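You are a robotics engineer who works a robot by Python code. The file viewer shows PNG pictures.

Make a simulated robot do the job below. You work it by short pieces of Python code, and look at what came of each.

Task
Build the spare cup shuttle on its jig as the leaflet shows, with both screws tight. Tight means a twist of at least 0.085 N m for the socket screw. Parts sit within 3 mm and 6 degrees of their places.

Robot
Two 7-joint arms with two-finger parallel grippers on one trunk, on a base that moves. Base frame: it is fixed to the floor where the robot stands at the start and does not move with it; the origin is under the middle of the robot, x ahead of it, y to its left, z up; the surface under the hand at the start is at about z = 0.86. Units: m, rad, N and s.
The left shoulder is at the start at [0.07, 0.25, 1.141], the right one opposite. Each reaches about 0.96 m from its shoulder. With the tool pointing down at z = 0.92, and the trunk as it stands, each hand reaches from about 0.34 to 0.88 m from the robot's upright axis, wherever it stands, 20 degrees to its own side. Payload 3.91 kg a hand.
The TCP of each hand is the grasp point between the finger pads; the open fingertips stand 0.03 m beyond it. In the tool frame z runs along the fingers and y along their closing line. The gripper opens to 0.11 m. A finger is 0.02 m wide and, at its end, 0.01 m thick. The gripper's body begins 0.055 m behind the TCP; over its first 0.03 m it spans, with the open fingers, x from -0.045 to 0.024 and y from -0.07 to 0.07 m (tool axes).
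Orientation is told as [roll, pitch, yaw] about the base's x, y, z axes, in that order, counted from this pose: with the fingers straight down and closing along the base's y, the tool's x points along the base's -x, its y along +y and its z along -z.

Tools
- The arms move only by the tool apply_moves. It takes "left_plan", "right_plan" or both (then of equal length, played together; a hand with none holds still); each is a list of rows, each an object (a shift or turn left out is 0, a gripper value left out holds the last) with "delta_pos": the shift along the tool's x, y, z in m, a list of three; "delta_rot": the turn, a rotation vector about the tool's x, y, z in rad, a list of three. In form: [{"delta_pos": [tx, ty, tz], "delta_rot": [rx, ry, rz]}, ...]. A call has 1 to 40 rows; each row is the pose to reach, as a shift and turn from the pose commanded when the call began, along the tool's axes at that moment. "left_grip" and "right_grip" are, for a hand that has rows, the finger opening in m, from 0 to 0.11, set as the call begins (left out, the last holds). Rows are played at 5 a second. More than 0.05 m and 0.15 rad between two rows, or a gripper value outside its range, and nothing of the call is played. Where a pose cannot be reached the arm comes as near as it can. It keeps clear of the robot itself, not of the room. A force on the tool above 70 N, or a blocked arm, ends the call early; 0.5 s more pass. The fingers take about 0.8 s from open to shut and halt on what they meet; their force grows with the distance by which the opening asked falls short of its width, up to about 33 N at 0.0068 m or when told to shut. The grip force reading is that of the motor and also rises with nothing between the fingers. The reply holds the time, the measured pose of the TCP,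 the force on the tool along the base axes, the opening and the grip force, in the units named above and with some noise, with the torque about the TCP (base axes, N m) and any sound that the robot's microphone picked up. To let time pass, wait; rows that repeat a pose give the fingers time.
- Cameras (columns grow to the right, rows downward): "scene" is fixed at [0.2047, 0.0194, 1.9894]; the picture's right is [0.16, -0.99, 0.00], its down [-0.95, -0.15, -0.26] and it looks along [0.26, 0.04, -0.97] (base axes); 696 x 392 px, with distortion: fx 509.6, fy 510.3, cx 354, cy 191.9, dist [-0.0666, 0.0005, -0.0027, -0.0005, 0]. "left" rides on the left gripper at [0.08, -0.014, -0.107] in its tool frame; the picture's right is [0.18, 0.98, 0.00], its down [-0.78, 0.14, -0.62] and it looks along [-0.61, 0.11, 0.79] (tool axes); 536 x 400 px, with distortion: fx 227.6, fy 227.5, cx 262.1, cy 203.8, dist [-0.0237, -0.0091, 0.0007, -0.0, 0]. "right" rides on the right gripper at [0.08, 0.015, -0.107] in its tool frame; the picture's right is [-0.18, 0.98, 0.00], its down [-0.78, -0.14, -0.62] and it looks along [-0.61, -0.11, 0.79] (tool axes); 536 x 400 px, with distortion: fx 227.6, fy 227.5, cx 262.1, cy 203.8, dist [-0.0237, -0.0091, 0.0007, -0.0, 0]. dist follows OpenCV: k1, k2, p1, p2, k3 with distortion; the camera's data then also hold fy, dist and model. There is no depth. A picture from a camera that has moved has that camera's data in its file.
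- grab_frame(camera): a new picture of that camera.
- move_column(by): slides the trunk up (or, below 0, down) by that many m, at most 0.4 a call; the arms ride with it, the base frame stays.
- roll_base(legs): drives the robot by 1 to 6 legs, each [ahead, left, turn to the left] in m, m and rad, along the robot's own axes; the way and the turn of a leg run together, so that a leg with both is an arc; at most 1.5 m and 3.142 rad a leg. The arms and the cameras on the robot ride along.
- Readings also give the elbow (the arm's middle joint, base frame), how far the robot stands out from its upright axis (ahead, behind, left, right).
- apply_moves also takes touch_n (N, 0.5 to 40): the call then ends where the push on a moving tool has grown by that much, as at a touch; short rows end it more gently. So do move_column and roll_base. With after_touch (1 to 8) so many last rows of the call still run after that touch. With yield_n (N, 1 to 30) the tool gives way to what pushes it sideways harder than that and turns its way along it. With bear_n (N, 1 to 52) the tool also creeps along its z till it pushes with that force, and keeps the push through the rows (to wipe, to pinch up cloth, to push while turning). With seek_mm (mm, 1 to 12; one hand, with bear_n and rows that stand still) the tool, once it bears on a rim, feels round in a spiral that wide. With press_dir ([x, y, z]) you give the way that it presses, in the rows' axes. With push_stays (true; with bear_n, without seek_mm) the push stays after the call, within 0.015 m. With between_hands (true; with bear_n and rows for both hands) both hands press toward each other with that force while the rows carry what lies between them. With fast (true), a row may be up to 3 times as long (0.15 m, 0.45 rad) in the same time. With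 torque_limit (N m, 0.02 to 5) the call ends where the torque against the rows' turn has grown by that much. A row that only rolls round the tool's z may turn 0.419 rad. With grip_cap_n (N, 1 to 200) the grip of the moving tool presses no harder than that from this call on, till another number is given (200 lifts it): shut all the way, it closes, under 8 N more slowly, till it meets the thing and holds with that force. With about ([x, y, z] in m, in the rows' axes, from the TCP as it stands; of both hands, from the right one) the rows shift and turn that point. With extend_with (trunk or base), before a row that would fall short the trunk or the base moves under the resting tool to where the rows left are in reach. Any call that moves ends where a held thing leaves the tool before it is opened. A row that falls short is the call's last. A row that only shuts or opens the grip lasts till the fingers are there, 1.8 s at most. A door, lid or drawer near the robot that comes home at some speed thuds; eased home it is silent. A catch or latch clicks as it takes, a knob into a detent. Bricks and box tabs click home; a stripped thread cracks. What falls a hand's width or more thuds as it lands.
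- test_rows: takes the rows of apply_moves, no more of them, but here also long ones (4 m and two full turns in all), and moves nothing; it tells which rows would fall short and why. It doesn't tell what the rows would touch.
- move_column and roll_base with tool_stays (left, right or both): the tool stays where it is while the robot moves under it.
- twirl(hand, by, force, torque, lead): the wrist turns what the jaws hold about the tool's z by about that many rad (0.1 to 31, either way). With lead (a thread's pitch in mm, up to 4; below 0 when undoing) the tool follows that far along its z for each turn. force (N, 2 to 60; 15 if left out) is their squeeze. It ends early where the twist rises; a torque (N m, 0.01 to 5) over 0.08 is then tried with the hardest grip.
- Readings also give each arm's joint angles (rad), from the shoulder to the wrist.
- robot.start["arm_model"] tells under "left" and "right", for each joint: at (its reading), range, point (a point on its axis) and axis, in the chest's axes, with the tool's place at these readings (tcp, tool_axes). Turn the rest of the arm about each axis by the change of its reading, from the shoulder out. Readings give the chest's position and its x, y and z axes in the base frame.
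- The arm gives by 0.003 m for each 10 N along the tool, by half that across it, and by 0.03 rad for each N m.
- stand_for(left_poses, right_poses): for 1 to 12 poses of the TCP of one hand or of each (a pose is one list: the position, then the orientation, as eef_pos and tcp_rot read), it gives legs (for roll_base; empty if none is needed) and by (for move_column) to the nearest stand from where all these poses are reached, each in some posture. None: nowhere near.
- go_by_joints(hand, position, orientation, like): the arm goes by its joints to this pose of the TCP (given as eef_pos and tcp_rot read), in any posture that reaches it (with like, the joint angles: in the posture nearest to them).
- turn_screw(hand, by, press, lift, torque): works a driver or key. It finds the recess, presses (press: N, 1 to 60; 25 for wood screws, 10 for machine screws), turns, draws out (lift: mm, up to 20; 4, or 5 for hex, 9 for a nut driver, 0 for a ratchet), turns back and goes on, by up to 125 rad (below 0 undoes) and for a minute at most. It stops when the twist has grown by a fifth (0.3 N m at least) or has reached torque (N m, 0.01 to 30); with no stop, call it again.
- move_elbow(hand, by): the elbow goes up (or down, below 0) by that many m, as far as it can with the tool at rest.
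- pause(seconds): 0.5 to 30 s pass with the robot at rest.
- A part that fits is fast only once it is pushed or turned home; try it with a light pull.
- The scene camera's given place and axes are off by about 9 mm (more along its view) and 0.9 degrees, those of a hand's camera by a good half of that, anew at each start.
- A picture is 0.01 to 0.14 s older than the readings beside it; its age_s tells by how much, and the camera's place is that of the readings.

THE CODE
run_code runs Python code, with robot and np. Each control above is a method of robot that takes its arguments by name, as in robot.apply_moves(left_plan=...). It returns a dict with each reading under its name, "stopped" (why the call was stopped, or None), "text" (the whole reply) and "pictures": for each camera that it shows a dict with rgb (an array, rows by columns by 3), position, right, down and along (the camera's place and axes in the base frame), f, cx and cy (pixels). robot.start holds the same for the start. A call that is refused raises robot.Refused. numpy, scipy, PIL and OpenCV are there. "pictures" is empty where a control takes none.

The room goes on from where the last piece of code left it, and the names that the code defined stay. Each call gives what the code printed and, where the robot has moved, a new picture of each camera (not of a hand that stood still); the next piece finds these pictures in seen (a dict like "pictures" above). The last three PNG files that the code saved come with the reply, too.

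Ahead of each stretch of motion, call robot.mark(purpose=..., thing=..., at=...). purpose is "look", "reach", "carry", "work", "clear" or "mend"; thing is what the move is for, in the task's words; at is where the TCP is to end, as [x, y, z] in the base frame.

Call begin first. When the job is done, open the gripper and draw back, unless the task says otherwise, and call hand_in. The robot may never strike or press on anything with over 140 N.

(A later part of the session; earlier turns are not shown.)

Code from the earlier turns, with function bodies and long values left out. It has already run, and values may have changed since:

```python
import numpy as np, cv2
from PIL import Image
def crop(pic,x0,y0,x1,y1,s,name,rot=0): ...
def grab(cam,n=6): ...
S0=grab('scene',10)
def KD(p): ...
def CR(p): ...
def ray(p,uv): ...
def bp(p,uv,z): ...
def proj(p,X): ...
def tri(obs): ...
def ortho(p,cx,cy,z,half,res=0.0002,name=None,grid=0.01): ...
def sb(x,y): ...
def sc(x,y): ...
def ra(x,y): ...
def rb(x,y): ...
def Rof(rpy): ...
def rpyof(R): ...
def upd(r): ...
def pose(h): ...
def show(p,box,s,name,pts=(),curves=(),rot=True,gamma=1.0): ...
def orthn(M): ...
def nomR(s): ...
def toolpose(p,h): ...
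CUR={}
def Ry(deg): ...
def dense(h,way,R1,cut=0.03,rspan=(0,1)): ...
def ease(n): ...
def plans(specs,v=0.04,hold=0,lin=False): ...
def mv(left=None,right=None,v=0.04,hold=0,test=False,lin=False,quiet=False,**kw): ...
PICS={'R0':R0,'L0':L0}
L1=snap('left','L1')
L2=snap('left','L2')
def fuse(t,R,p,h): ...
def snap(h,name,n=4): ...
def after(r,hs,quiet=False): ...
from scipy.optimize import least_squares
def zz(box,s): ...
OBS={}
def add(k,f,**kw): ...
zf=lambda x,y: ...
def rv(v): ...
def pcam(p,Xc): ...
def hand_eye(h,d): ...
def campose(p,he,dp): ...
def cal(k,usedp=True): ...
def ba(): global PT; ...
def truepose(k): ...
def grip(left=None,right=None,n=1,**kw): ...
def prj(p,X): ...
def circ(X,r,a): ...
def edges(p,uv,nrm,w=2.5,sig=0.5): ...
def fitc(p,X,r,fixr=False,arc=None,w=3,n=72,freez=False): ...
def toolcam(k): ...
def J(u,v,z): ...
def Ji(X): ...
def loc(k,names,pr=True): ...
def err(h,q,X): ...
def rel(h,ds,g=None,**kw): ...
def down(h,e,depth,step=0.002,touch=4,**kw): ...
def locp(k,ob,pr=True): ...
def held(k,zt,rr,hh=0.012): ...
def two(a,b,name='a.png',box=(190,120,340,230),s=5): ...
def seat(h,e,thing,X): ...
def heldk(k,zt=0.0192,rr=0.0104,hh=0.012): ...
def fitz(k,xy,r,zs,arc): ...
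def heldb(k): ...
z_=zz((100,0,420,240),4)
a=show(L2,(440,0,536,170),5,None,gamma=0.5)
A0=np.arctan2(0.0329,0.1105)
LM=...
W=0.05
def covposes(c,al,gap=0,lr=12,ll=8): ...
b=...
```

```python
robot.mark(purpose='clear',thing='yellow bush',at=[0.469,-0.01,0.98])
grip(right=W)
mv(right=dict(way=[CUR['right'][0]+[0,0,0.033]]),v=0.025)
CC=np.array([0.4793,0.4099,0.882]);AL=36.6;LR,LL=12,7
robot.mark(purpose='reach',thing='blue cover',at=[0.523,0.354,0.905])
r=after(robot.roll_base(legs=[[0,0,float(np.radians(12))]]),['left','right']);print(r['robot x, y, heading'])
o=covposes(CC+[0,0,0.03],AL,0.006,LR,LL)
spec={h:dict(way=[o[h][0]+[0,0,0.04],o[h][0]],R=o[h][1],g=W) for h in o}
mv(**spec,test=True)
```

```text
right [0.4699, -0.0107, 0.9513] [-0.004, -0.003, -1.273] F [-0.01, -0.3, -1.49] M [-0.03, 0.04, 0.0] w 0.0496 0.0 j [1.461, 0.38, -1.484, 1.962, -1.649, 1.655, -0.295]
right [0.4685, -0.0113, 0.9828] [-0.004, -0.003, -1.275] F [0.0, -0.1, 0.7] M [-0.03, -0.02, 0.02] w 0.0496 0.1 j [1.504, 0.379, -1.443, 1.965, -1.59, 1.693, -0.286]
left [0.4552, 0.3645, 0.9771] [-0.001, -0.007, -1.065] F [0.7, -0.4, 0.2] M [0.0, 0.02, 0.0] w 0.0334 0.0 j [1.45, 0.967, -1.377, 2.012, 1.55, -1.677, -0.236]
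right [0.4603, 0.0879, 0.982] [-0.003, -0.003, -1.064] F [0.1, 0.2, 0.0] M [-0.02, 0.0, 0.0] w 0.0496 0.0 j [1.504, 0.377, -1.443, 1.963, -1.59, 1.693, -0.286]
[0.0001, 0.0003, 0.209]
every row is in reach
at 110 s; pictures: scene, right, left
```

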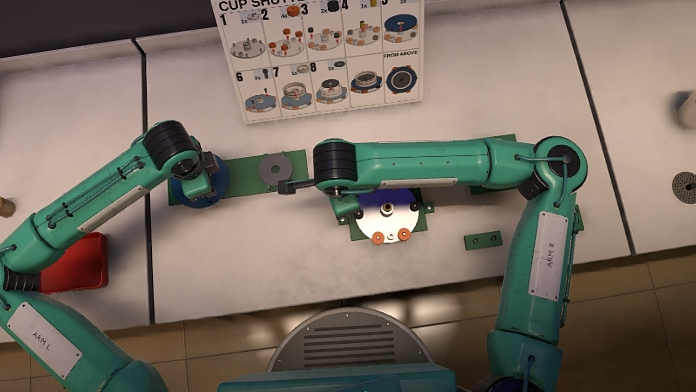

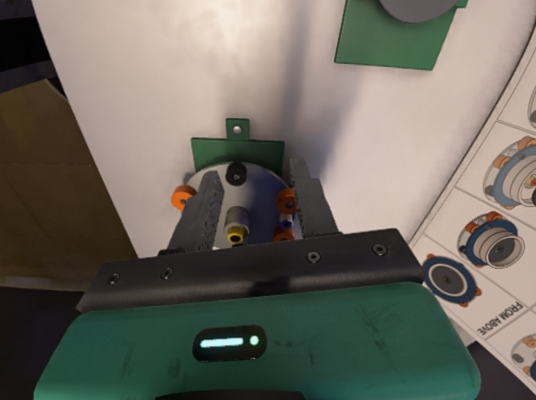

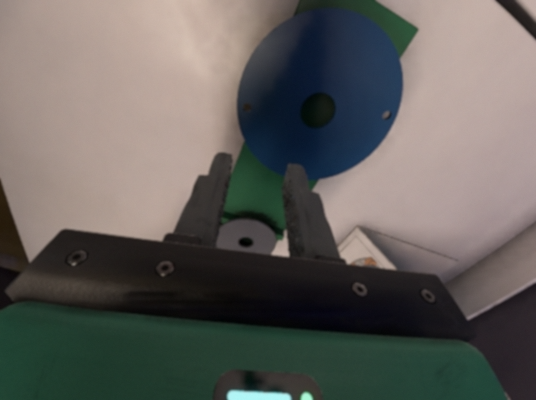

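```python
snap('left','L21');snap('right','R20')
mv(**spec,hold=1)
snap('left','L22');snap('right','R21')
ims=[]
for k in('L21','L22','R21'):
    p=cal(k);f=fitc(p,PT['chC'],0.066,fixr=True);g=fitc(p,PT['chC'],0.0143,fixr=True);print(k,f['X'],f['med'],f['n'],g['X'])
    cu=[f['cu'],g['cu']]
    if k!='L22':
        for n in('chF','chN'): h=fitc(p,PT[n],0.0033,fixr=True);print(n,h['X'],h['r']);cu.append(h['cu'])
    if k!='L21': ims.append(show(p,(100,0,420,260),2.5,None,curves=cu,gamma=0.6))
Image.fromarray(np.hstack(ims)).save('a.png')
```

```text
left [0.4313, 0.4726, 0.9325] [-0.001, -0.121, -0.935] F [0.0, 0.8, 0.8] M [0.02, 0.0, 0.01] w 0.0497 0.1 j [1.312, 1.236, -1.34, 1.97, 1.531, -1.478, -0.419]
right [0.5283, 0.3435, 0.9316] [-0.002, 0.208, -0.935] F [-0.3, 0.2, -0.6] M [-0.03, 0.02, 0.01] w 0.0496 0.1 j [1.431, -0.197, -1.443, 1.038, -1.623, 1.482, -0.778]
L21 [0.4794 0.4098 0.8833] 0.09500893503013838 68 [0.4795 0.4096 0.8833]
chF [0.5251 0.4439 0.8837] 0.0033
chN [0.4332 0.3751 0.8838] 0.0033
L22 [0.4772 0.4111 0.8833] 0.3133489178045658 30 [0.4789 0.4079 0.8833]
R21 [0.4792 0.4089 0.8833] 0.22369427407678924 47 [0.479  0.4094 0.8833]
chF [0.5253 0.4438 0.8837] 0.0033
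chN [0.4329 0.375  0.8838] 0.0033
at 113 s; pictures: scene, right, left, a.png
```

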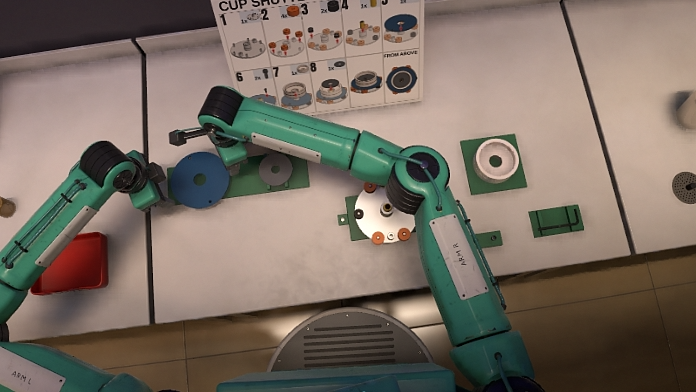

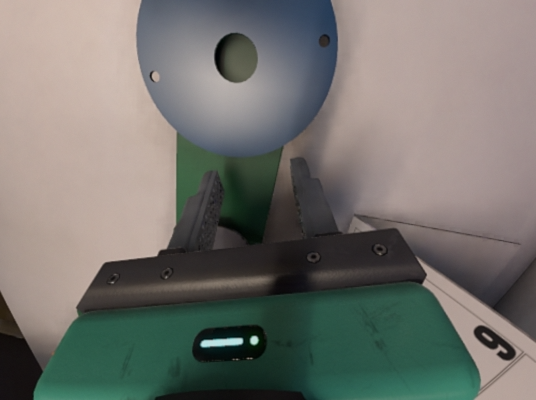

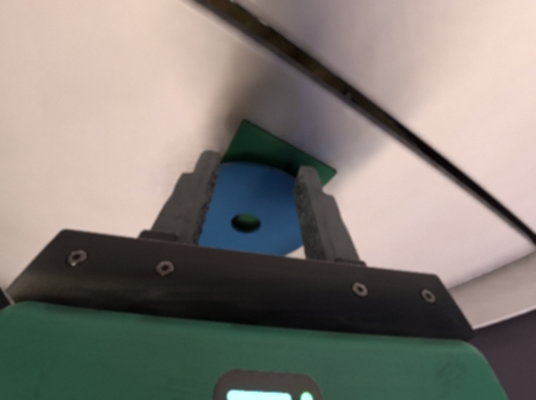

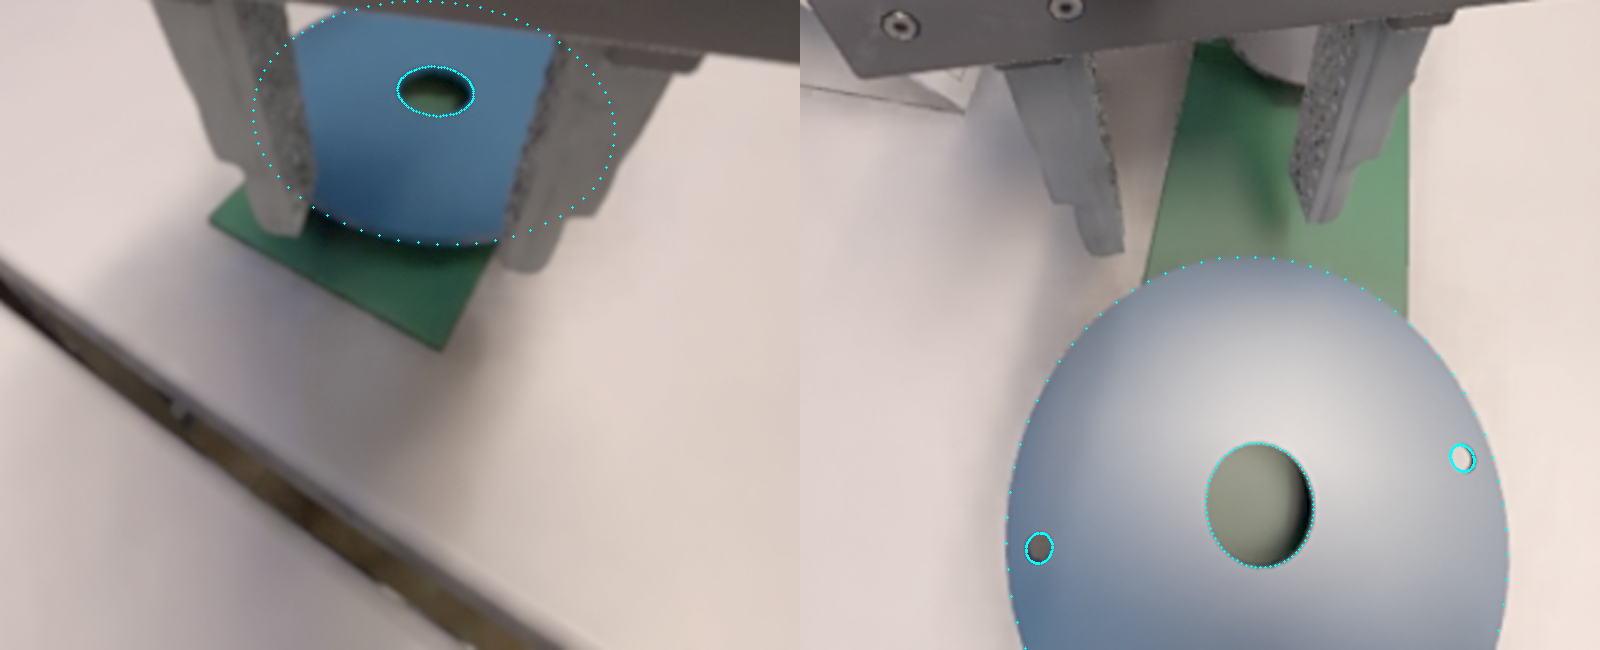

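```python
CUR['left']=truepose('L22');CUR['right']=truepose('R21')
CC=np.array([0.4792,0.4096,0.882]);AL=36.7
o1=covposes(CC,AL,0.006,LR,LL);o=covposes(CC,AL,0.001,LR,LL)
mv(**{h:dict(way=[o1[h][0],o[h][0]],R=o[h][1],cut=0.003) for h in o},v=0.01,hold=3)
snap('left','L23');snap('right','R22')
def covfit(k,c,al):
    p=cal(k);c=np.array(c,float);d=0.0576*np.array([np.cos(np.radians(al)),np.sin(np.radians(al)),0])
    g=fitc(p,c,0.0143,fixr=True,w=4);c=g['X'];a=fitc(p,c+d,0.0033,fixr=True);b=fitc(p,c-d,0.0033,fixr=True);D=a['X']-b['X']
    print('cover',g['X'],(a['X']+b['X'])/2,np.degrees(np.arctan2(D[1],D[0])),np.linalg.norm(D),'uv',g['uv'],a['uv'],b['uv']);return [g['cu'],a['cu'],b['cu']]
cu=covfit('R22',PT['chC'],AL)
Image.fromarray(np.hstack([show(PICS[k],(150,110,370,250),4,None,gamma=0.6) for k in('L23','R22')])).save('a.png')
```

```text
left [0.4364, 0.47, 0.9028] [0.002, -0.118, -0.933] F [-0.76, 0.91, 0.08] M [0.04, 0.02, -0.06] w 0.0497 0.5 j [1.306, 1.222, -1.407, 1.957, 1.497, -1.414, -0.417]
right [0.5253, 0.3488, 0.9013] [-0.003, 0.208, -0.927] F [1.05, -0.92, -0.31] M [-0.05, -0.05, -0.02] w 0.0497 0.5 j [1.395, -0.216, -1.471, 1.009, -1.642, 1.449, -0.801]
cover [0.4795 0.4094 0.8833] [0.4794 0.4094 0.8833] 36.214690112001726 0.11548621815154889 uv [231.0293  64.4067] [337.0765  44.8109] [134.6357  83.8112]
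at 114 s; pictures: scene, right, left, a.png
```

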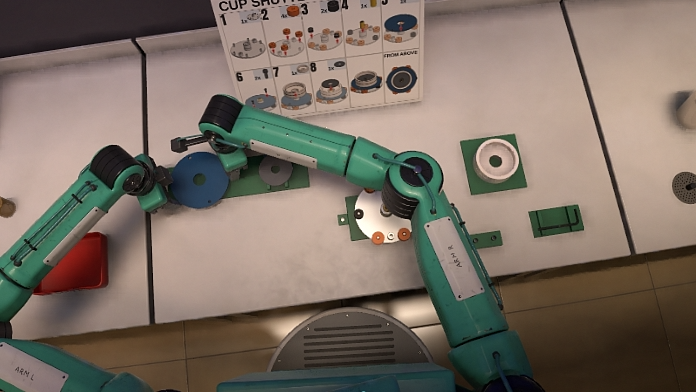

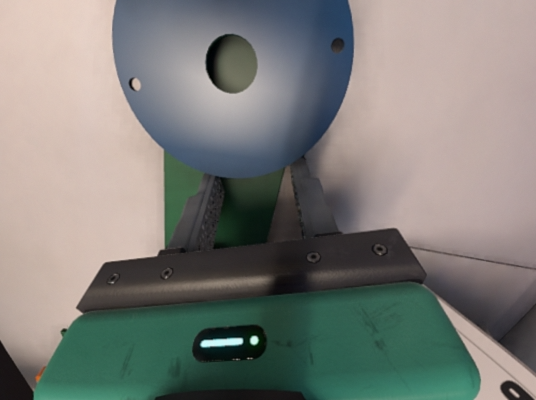

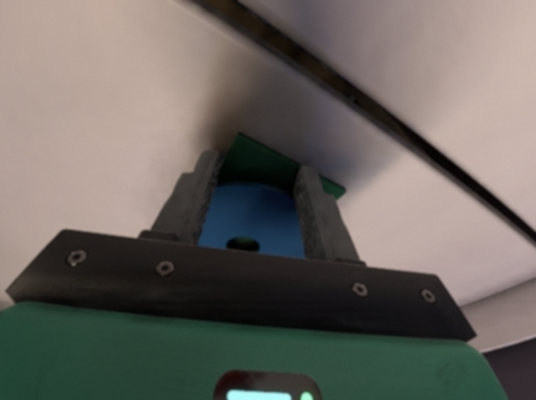

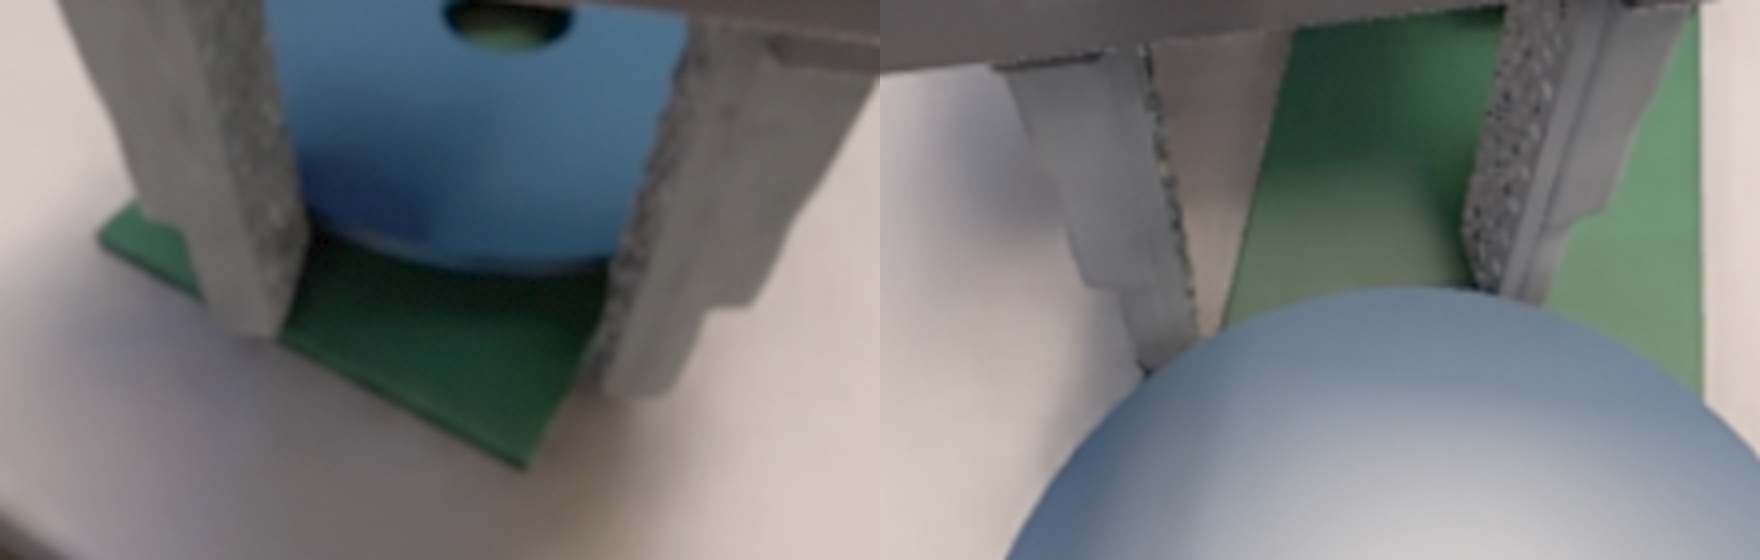

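```python
def both(ds,rots=None,c=None,force=10,test=False,**kw):
    a={}
    if rots is None: rots=[[0,0,0]]*len(ds)
    for h in('left','right'):
        R=CUR[h][1];a[h+'_plan']=[{'delta_pos':[float(v) for v in R.T@np.array(d,float)],'delta_rot':[float(v) for v in R.T@np.array(w,float)]} for d,w in zip(ds,rots)]
    if c is not None: a['about']=[float(v) for v in CUR['right'][1].T@(np.array(c)-CUR['right'][0])]
    if test: print(robot.test_rows(**a)['text']);return
    if force: a.update(between_hands=True,bear_n=force)
    return after(robot.apply_moves(**a,**kw),['left','right'])
robot.mark(purpose='carry',thing='blue cover',at=[float(v) for v in covposes(J(0,0,0.903),16.6,0,LR,LL)['right'][0]])
ds=[[0,0,0]]*6+[[0,0,0.03*s] for s in ease(6)]+[[0,0,0.03]]*2
r=both(ds,c=CC)
snap('left','L24');snap('right','R23');cu=covfit('R23',PT['chC']+[0,0,0.03],AL)
Image.fromarray(np.hstack([show(PICS[k],(150,110,370,250),4,None,gamma=0.6) for k in('L24','R23')])).save('a.png')
```

```text
left [0.4352, 0.469, 0.9326] [0.003, -0.113, -0.935] F [-5.59, 7.41, -0.86] M [0.17, 0.1, -0.17] w 0.0498 0.0 j [1.342, 1.222, -1.372, 1.965, 1.532, -1.477, -0.408]
right [0.5244, 0.3485, 0.9334] [-0.001, 0.202, -0.926] F [6.13, -7.3, -0.56] M [-0.23, -0.12, 0.18] w 0.0501 0.2 j [1.436, -0.218, -1.449, 1.018, -1.621, 1.484, -0.789]
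cover [0.4785 0.4088 0.9133] [0.4791 0.4088 0.9133] 36.37293537676246 0.11488935703933376 uv [230.8629  64.9877] [336.1577  46.2701] [136.9682  84.8576]
at 117 s; pictures: scene, right, left, a.png
```

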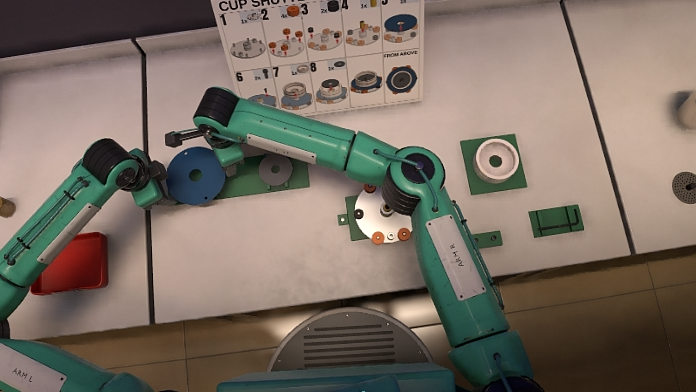

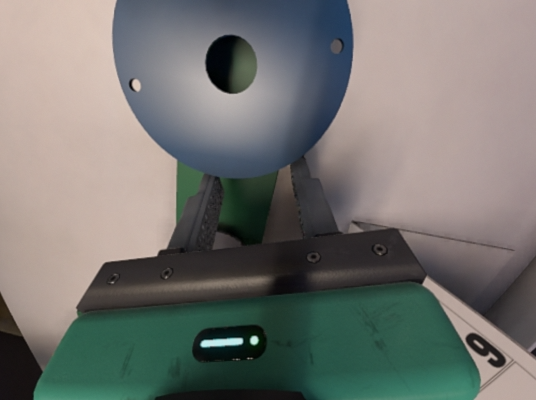

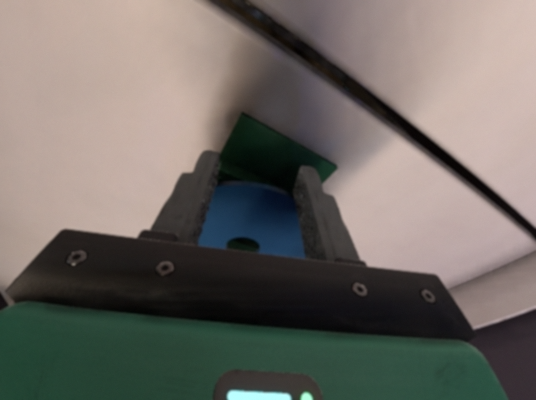

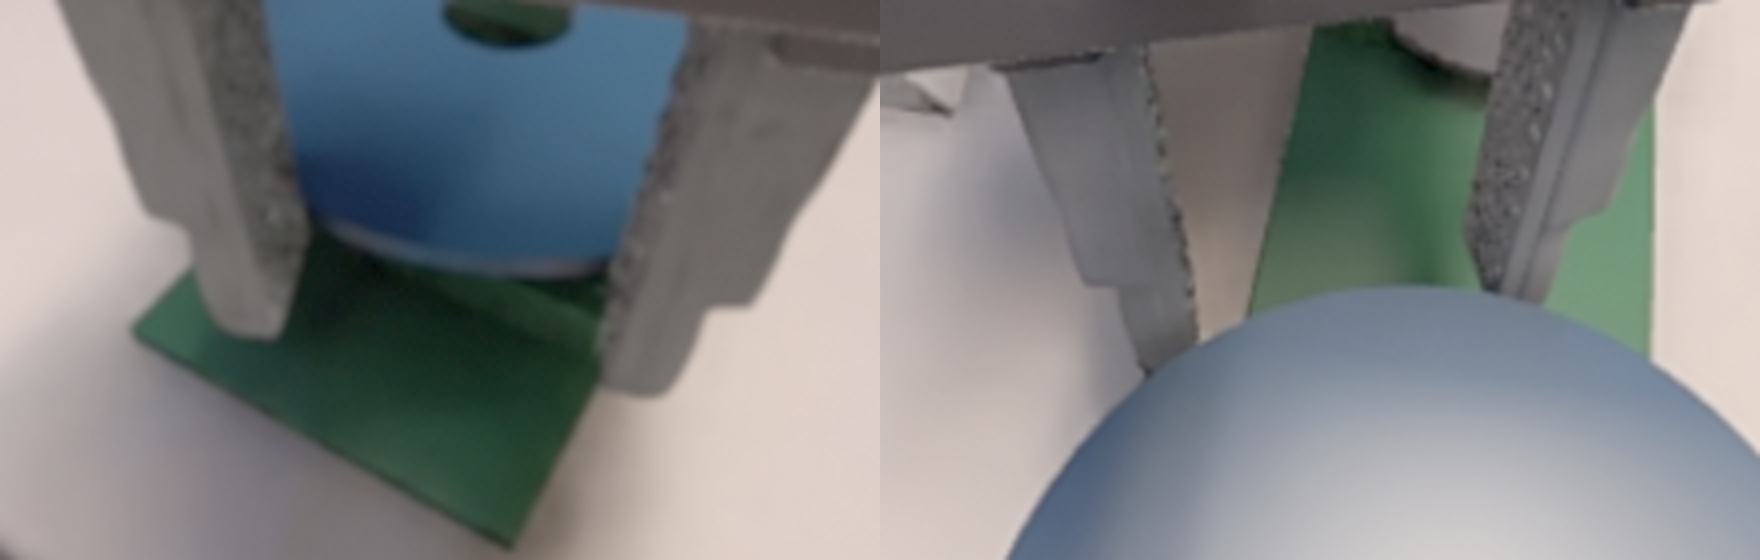

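```python
c0=np.array([0.4789,0.4088,0.9125]);c1=J(0,0,0.939);da=np.degrees(A0)-36.4
ss=ease(28);ds=[];ws=[]
for i,s in enumerate(ss):
    z=c0[2]+(0.953-c0[2])*ease(9)[min(i,8)]
    ds.append([*((c1-c0)[:2]*s),z-c0[2]]);ws.append([0,0,np.radians(da)*s])
for s in list(ease(4))+[1,1]:
    ds.append([*(c1-c0)[:2],0.953+(c1[2]-0.953)*s-c0[2]]);ws.append(ws[-1])
r=both(ds,ws,c=c0)
snap('left','L25');snap('right','R24');cu=covfit('R24',c1+[0,0,0.0015],16.6)
show(PICS['R24'],(90,0,380,230),4,'a.png',gamma=0.7,curves=cu,pts=prj(cal('R24'),np.array([PT[n] for n in('tabR','jFR','jNR','tRF','tRN','hub')])))
```

```text
left [0.4608, 0.0254, 0.9635] [0.024, -0.149, -1.279] F [-7.18, 4.83, 0.69] M [-0.66, -1.04, 0.0] w 0.0497 0.1 j [1.407, 0.23, -1.405, 1.916, 1.41, -1.602, 0.171]
right [0.4772, -0.0551, 0.9559] [-0.019, 0.256, -1.295] F [7.24, -10.29, -3.07] M [1.16, 1.03, -0.44] w 0.0497 0.1 j [1.332, 0.876, -1.325, 2.18, -1.557, 1.473, -0.36]
STOP: None {'the left wrist leant on something, up to 8 N': ''}
cover [ 0.4703 -0.0094  0.9405] [ 0.4691 -0.0095  0.9405] 16.63177429686076 0.11473661570796168 uv [252.729  120.0936] [348.1365 102.1937] [162.9275 137.0116]
at 124 s; pictures: scene, right, left, a.png
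```

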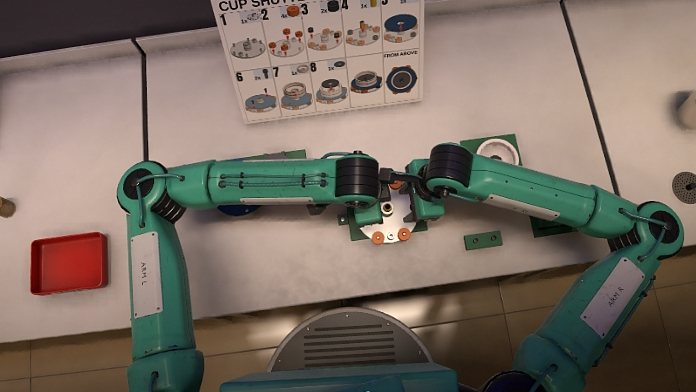

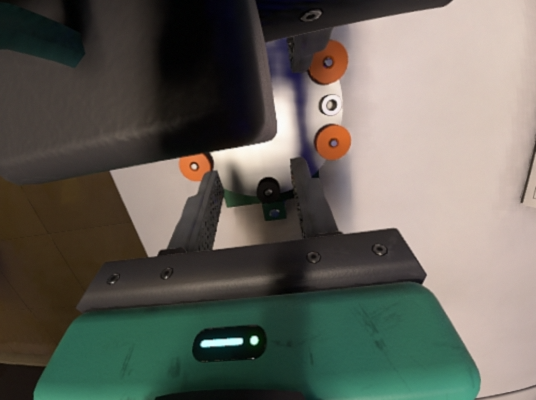

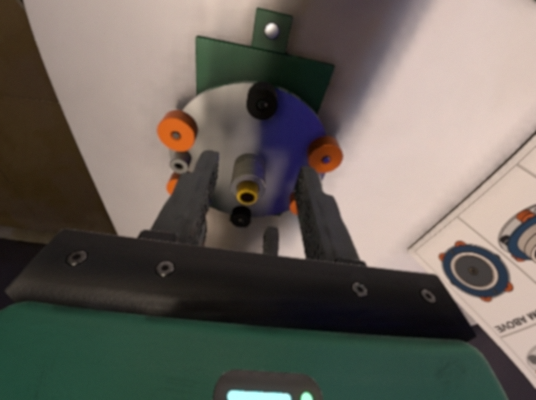

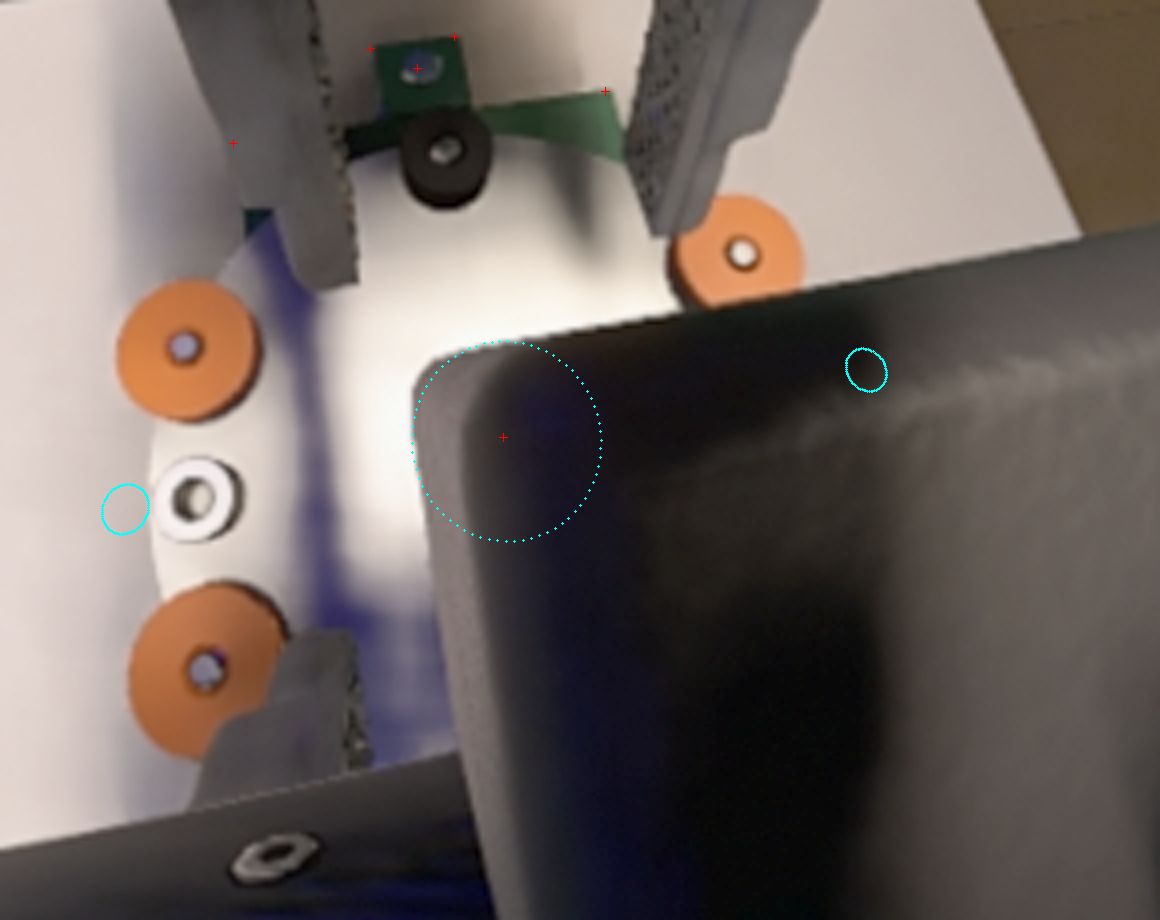

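```python
print(r['text'])
robot.mark(purpose='mend',thing='blue cover',at=[0.45,0.2,0.98])
s=np.array([-np.sin(A0),np.cos(A0),0])
r=mv(left=dict(way=[CUR['left'][0]+s*0.05,[0.44,0.20,0.99]]),right=dict(way=[CUR['right'][0]-s*0.015+[0,0,0.01]]),v=0.03,hold=1)
snap('left','L26');S2=grab('scene',4)
show(PICS['L26'],(0,0,536,260),3,'a.png',gamma=0.6)
```

```text
time_s: 124.3
left_eef_pos: [0.4608, 0.0254, 0.9635]
left_tcp_rot: [0.024, -0.149, -1.279]
left_force: [-6.2, 5.3, 0.4]
left_mean force: [-7.18, 4.83, 0.69]
left_moment: [-0.66, -1.04, 0.0]
left_grip_width: 0.0497
left_grasp_force: 0.1
left_joint angles: [1.407, 0.23, -1.405, 1.916, 1.41, -1.602, 0.171]
left_elbow: [0.3817, 0.4099, 1.0907]
right_eef_pos: [0.4772, -0.0551, 0.9559]
right_tcp_rot: [-0.019, 0.256, -1.295]
right_force: [7.2, -10.3, -3.6]
right_mean force: [7.24, -10.29, -3.07]
right_moment: [1.16, 1.03, -0.44]
right_grip_width: 0.0497
right_grasp_force: 0.1
right_joint angles: [1.332, 0.876, -1.325, 2.18, -1.557, 1.473, -0.36]
right_elbow: [0.4381, -0.4635, 1.0917]
left joints allow a turn about the tool's z of: [3.142, -2.967]
right joints allow a turn about the tool's z of: [3.316, -2.618]
the left wrist leant on something, up to 8 N
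trunk travel left (down, up): [-0.589, 0.351]
robot x, y, heading: [0.0001, 0.0003, 0.209]
stands out: [0.526, 0.29, 0.385, 0.622]
chest position: [0.0042, 0.0005, 1.1522]
chest axes: [[0.9782, 0.2074, -0.0038], [-0.2074, 0.9783, 0.0011], [0.004, -0.0003, 1.0]]
left [0.443, 0.2002, 0.9924] [0.001, -0.123, -1.276] F [-0.3, 0.6, -0.8] M [-0.02, 0.01, 0.01] w 0.0497 0.0 j [1.415, 0.668, -1.307, 2.103, 1.555, -1.653, -0.066]
right [0.4791, -0.0621, 0.9671] [0.0, 0.213, -1.271] F [0.2, 1.0, 0.0] M [0.01, -0.01, 0.02] w 0.0497 0.1 j [1.361, 0.883, -1.323, 2.194, -1.557, 1.517, -0.368]
STOP: None {'the left wrist leant on something, up to 5 N': ''}
at 127 s; pictures: scene, right, left, a.png
```

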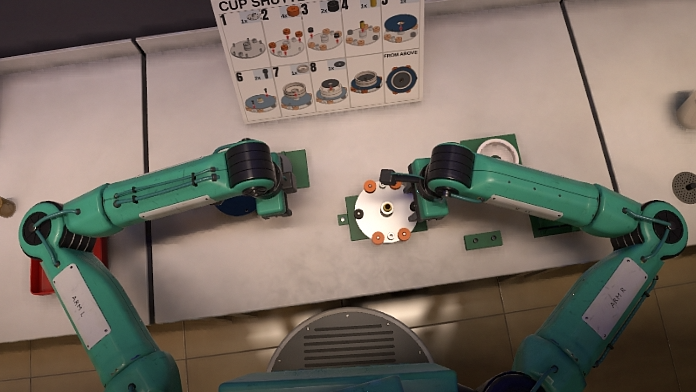

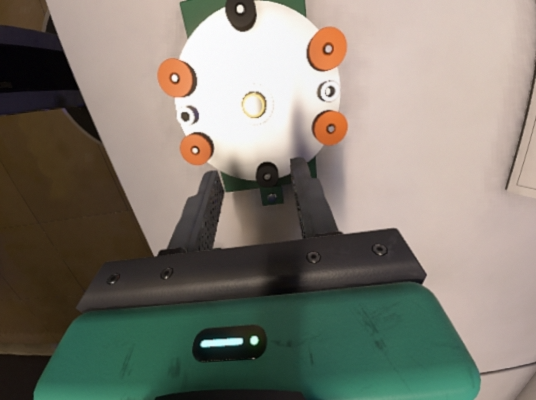

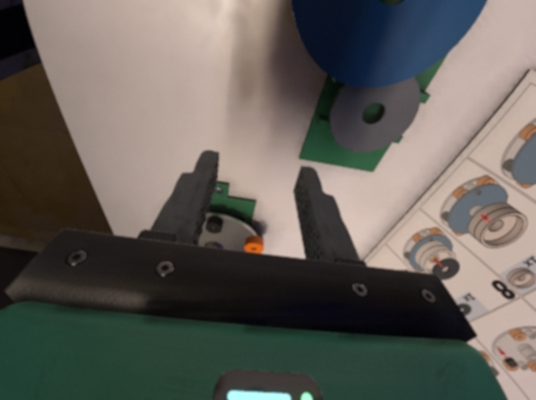

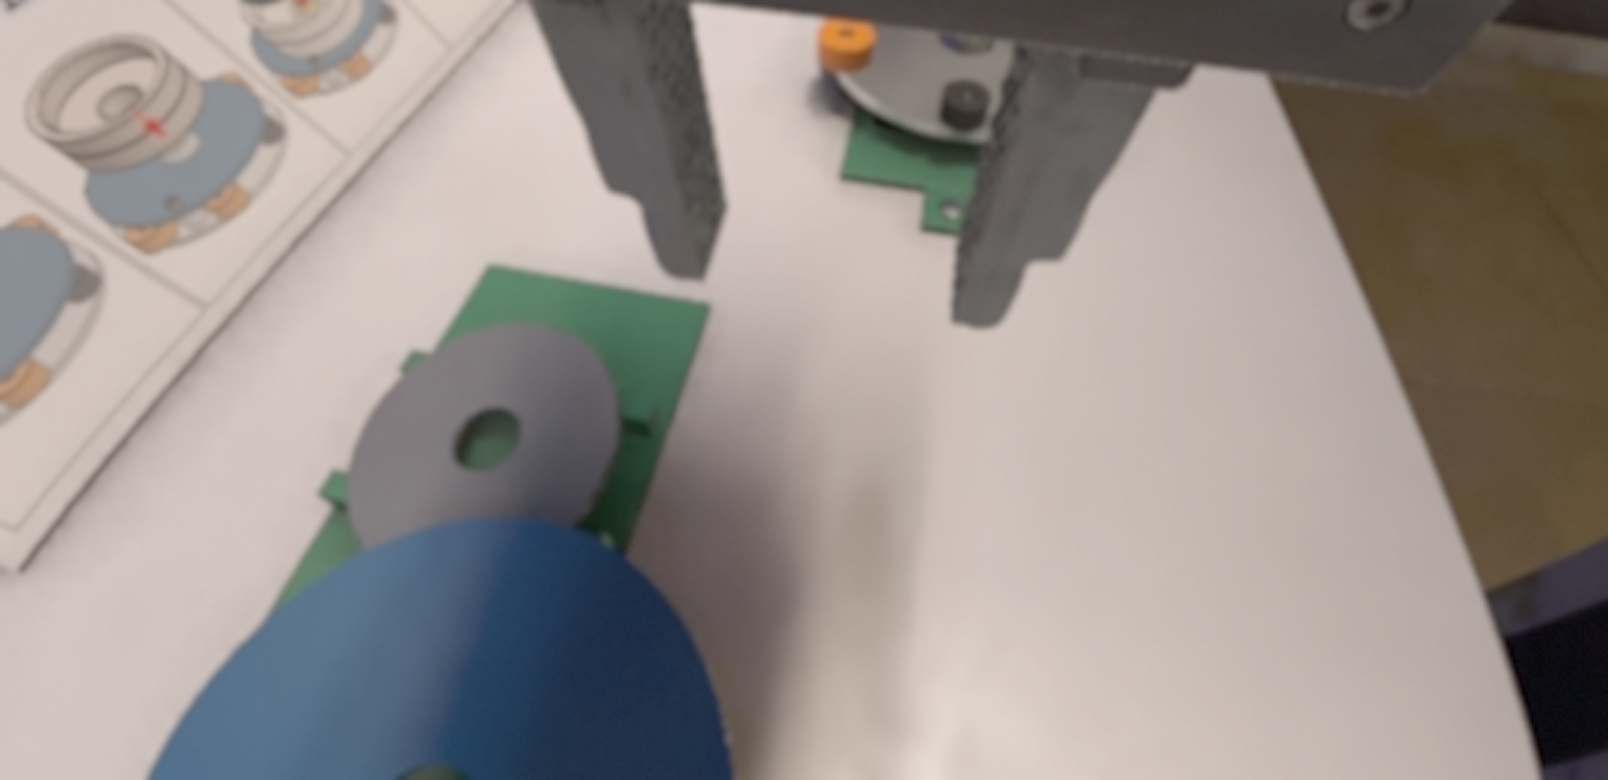

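```python
robot.mark(purpose='mend',thing='blue cover',at=[0.50,0.25,0.97])
o=covposes([0.48,0.335,0.95],20,0.02,LR,LL)
r=mv(**{h:dict(way=[o[h][0]],R=o[h][1]) for h in o},v=0.04,hold=1)
snap('left','L27');snap('right','R25')
show(PICS['L27'],(100,50,420,270),4,'a.png',gamma=0.6);show(PICS['R25'],(100,0,420,240),4,'b.png',gamma=0.6)
```

```text
left [0.4475, 0.4235, 0.9723] [0.0, -0.128, -1.222] F [0.3, 0.0, 0.2] M [0.02, 0.04, 0.02] w 0.0497 0.0 j [1.328, 1.121, -1.25, 1.979, 1.583, -1.599, -0.59]
right [0.5126, 0.2449, 0.969] [-0.002, 0.205, -1.227] F [-0.5, 0.3, -0.8] M [0.03, -0.02, 0.01] w 0.0497 0.1 j [1.452, 0.084, -1.41, 1.491, -1.641, 1.511, -0.312]
at 131 s; pictures: scene, right, left, a.png, b.png
```

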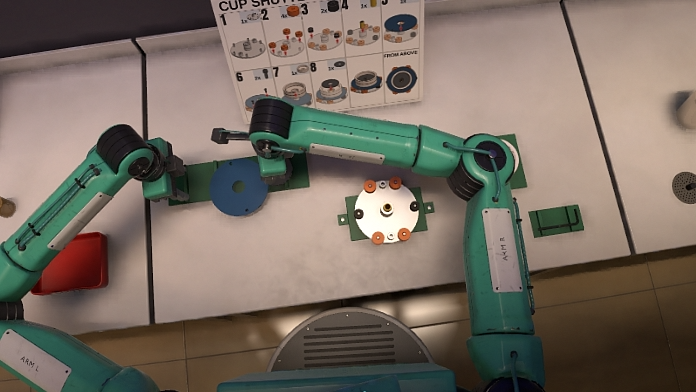

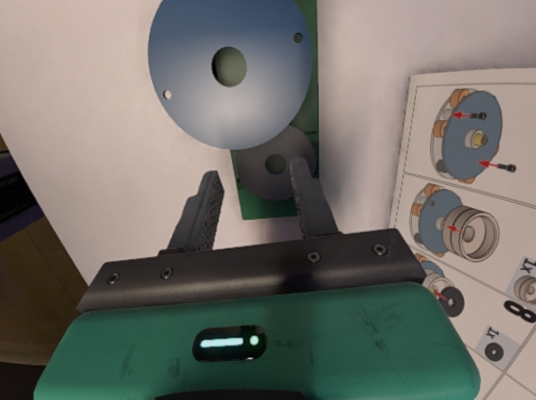

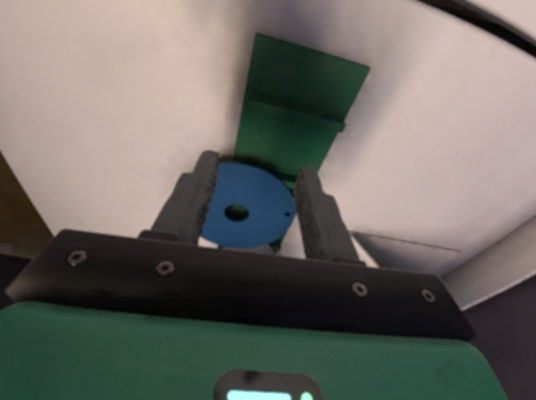

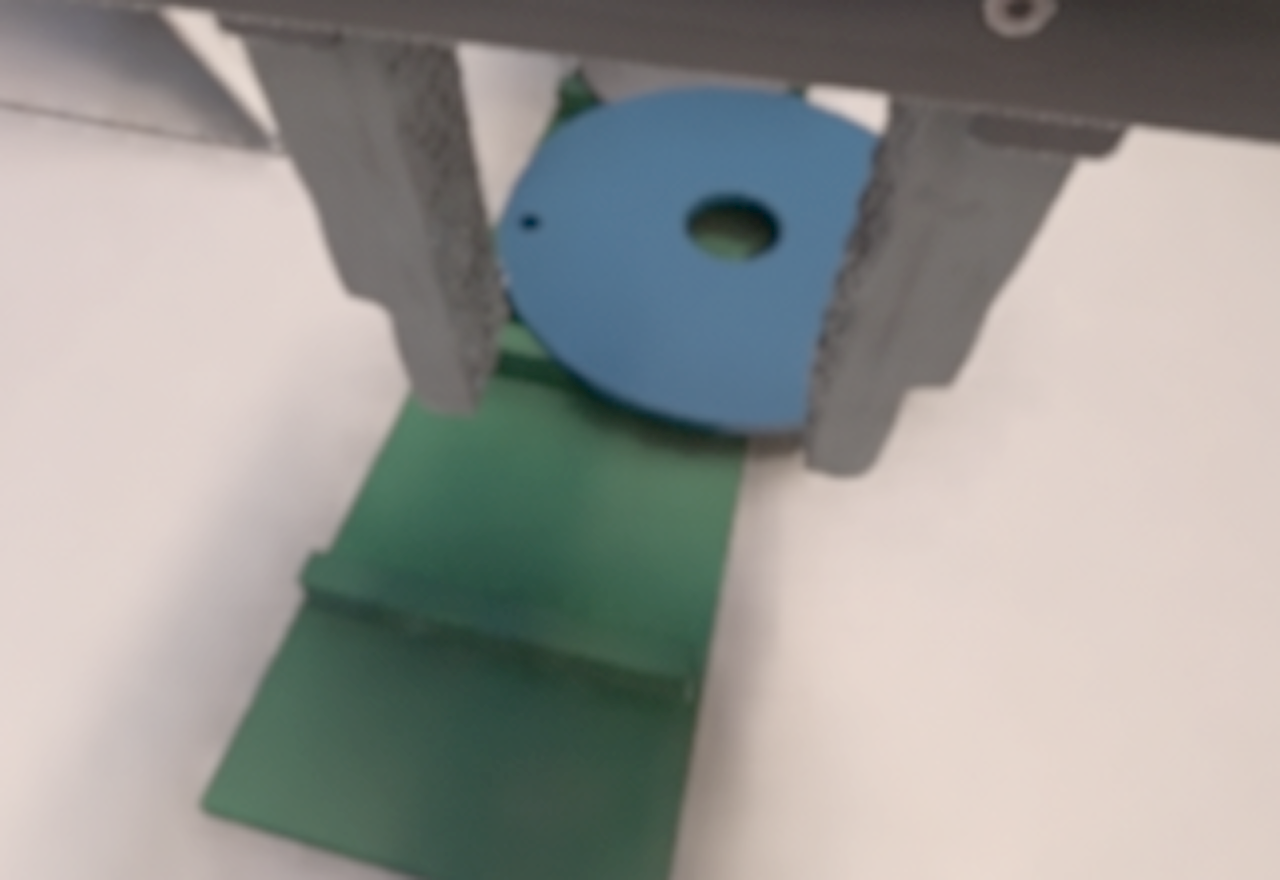

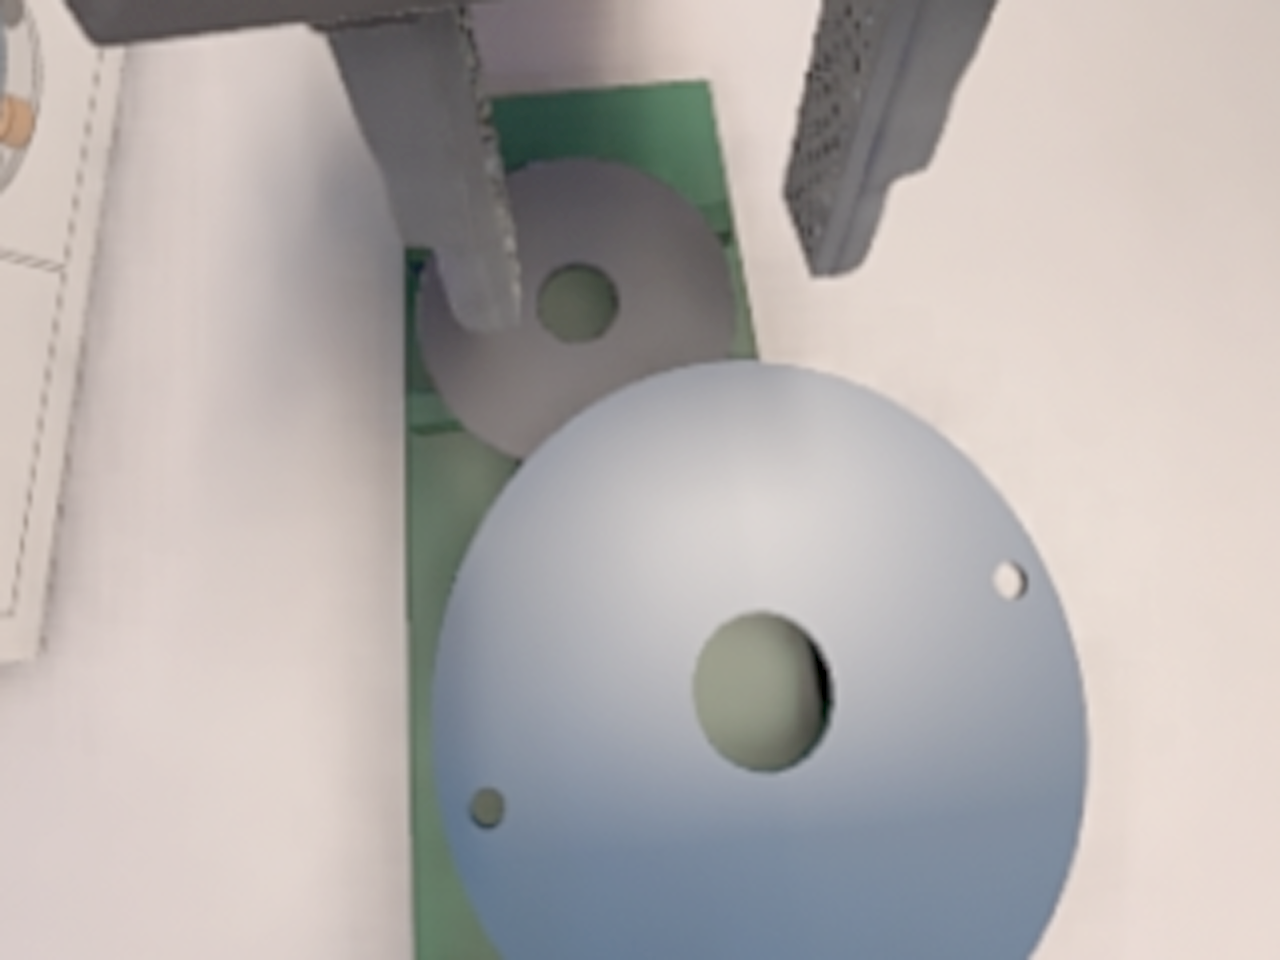

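```python
def covmodel(x):
    R=rv([x[3],x[4],0])@rv([0,0,x[5]]);return lambda Q:np.asarray(Q)@R.T+x[:3]
def covfit3(ks,x,arcs=None,w=4,prior=None):
    x=np.array(x,float);x00=x.copy()
    parts=[([0,0,0],0.066,120),([0,0,0],0.0143,40),([0.0576,0,0],0.0033,20),([-0.0576,0,0],0.0033,20)]
    for ww in(w,2.5,1.5,1.5):
        M=covmodel(x);D=[]
        for k in ks:
            p=cal(k)
            for j,(c,r_,n) in enumerate(parts):
                a=np.linspace(0,2*np.pi,n,endpoint=False);Q=circ(c,r_,a);Q2=circ(c,r_,a+1e-3)
                if j==0:
                    facing=((p['position']-M(Q))*(M(Q)-M(c))).sum(1)>0;Q[facing,2]-=0.003;Q2[facing,2]-=0.003
                elif k[0]!='R': continue
                else:
                    facing=((p['position']-M(Q))*(M(Q)-M(c))).sum(1)<0;Q[facing,2]-=0.0;Q2[facing,2]-=0.0
                uv=prj(p,M(Q));T=prj(p,M(Q2))-uv;N=np.stack([T[:,1],-T[:,0]],-1);N/=np.linalg.norm(N,axis=1)[:,None]
                E,ok,st=edges(p,uv,N,ww);D.append((p,Q[ok],E[ok],N[ok],k))
        def res(y):
            M=covmodel(y);r=[((prj(p,M(Q))-E)*N).sum(1) for p,Q,E,N,k in D]
            return np.concatenate(r)
        s=least_squares(res,x,loss='cauchy',f_scale=0.3,x_scale=[1e-3]*3+[1e-2]*3);x=s.x
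    print('cover c',x[:3],'tilt deg',np.degrees(x[3:5]),'ang',np.degrees(x[5]),'med',np.median(abs(s.fun)))
    M=covmodel(x);return x,{k:[prj(p,M(Q)) for p,Q,E,N,kk in D if kk==k] for k in ks}
z_=zz((100,0,420,240),4);zl_=zz((100,50,420,270),4)
c,e_=tri([(cal('R25'),z_(763,690)),(cal('L27'),zl_(733,226))]);print(c,e_)
a=bp(cal('R25'),z_(487,807),c[2]);b=bp(cal('R25'),z_(1011,580),c[2]);print(a,b)
xc,cu=covfit3(['R25','L27','L26'],[*c,0,0,np.arctan2(*(a-b)[1::-1])])
f=fitc(cal('R25'),PT['disc'],0.0095,w=4);g=fitc(cal('R25'),f['X'],0.038,w=4);print('disc',f['X'],f['r'],g['X'],g['r'])
print('rib ends',[bp(cal('L27'),zl_(*q),0.8805) for q in((315,552),(299,582),(697,655),(697,682))])
im=np.hstack([ortho(cal('R25'),0.48,0.32,0.883,0.11,res=0.00028,grid=0.02),ortho(cal('S'),0.48,0.32,0.881,0.11,res=0.00028,grid=0.02)])
Image.fromarray((255*(im/255)**0.6).astype(np.uint8)).save('a.png')
```

```text
[0.4751 0.3179 0.887 ] [array([ 0.2, -0.1]), array([-0.2,  0. ])]
[0.5244 0.3462 0.887 ] [0.425  0.2891 0.887 ]
cover c [0.4745 0.3178 0.8867] tilt deg [-1.5889 -1.6399] ang 29.77827970857094 med 0.19892870813063157
disc [0.5273 0.2447 0.883 ] 0.010106993259700292 [0.5276 0.2442 0.883 ] 0.03840053555705983
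rib ends [array([0.5091, 0.451 , 0.8805]), array([0.5072, 0.4577, 0.8805]), array([0.4295, 0.4288, 0.8805]), array([0.4271, 0.4334, 0.8805])]
at 131 s; pictures: a.png
```

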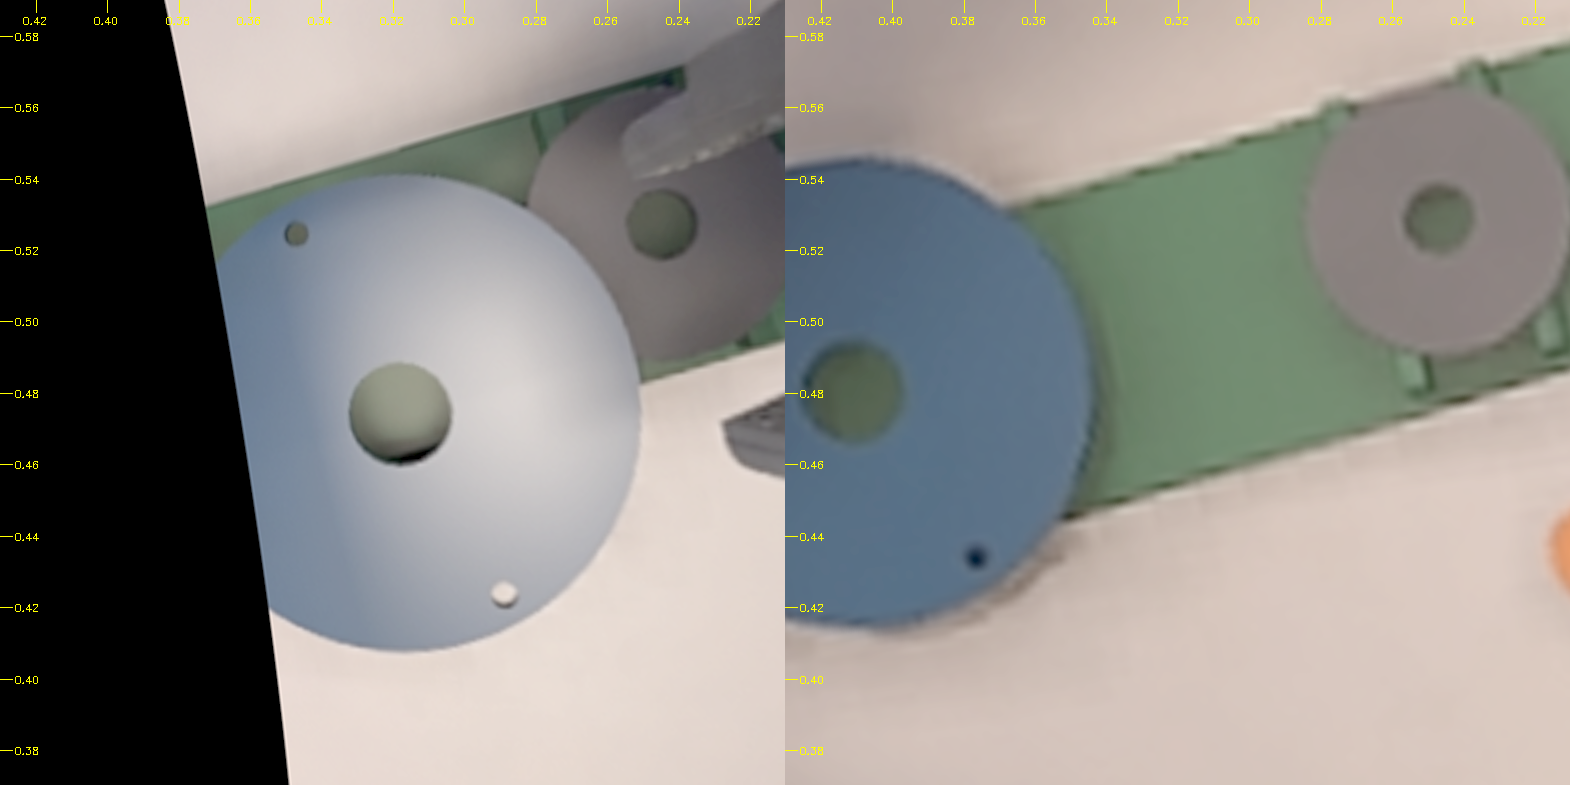

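```python
W=0.082;LR,LL=10,6;AQ=35.3
CC=np.array([0.4745,0.3178,0.8852])
def cp(gap,dz=0):
    o=covposes(CC,AQ,gap,LR,LL)
    return {'right':(o['right'][0]+[0,0,0.002+dz],o['right'][1]),'left':(o['left'][0]+[0,0,-0.002+dz],o['left'][1])}
def foot(im,o,cx,cy,half,res,col):
    for h in o:
        t,R=o[h]
        for sg in(-1,1):
            Q=np.array([[x,sg*(W/2+y),0.029] for x,y in((-.01,0),(.01,0),(.01,.011),(-.01,.011))])@R.T+t
            cv2.polylines(im,[np.round(np.stack([(cy+half-Q[:,1])/res,(cx+half-Q[:,0])/res],-1)).astype(np.int32)],True,col,1)
S3=grab('scene',6);S3['h']=None;PICS['S3']=S3
ims=[]
for k,z in(('S',0.881),('S3',0.881)):
    im=(255*(ortho(cal(k),0.48,0.32,z,0.11,res=0.00035,grid=0.02)/255)**0.6).astype(np.uint8);foot(im,cp(0.004),0.48,0.32,0.11,0.00035,(255,0,0));ims.append(im)
im=ortho(cal('R17'),0.469,-0.011,0.9,0.11,res=0.00035,grid=0.02);foot(im,covposes(J(0,0,0.903),16.6+AQ-29.8,0,LR,LL),0.469,-0.011,0.11,0.00035,(0,0,255));ims.append(im)
Image.fromarray(np.hstack(ims)).save('a.png')
```

```text
at 131 s; pictures: a.png
```

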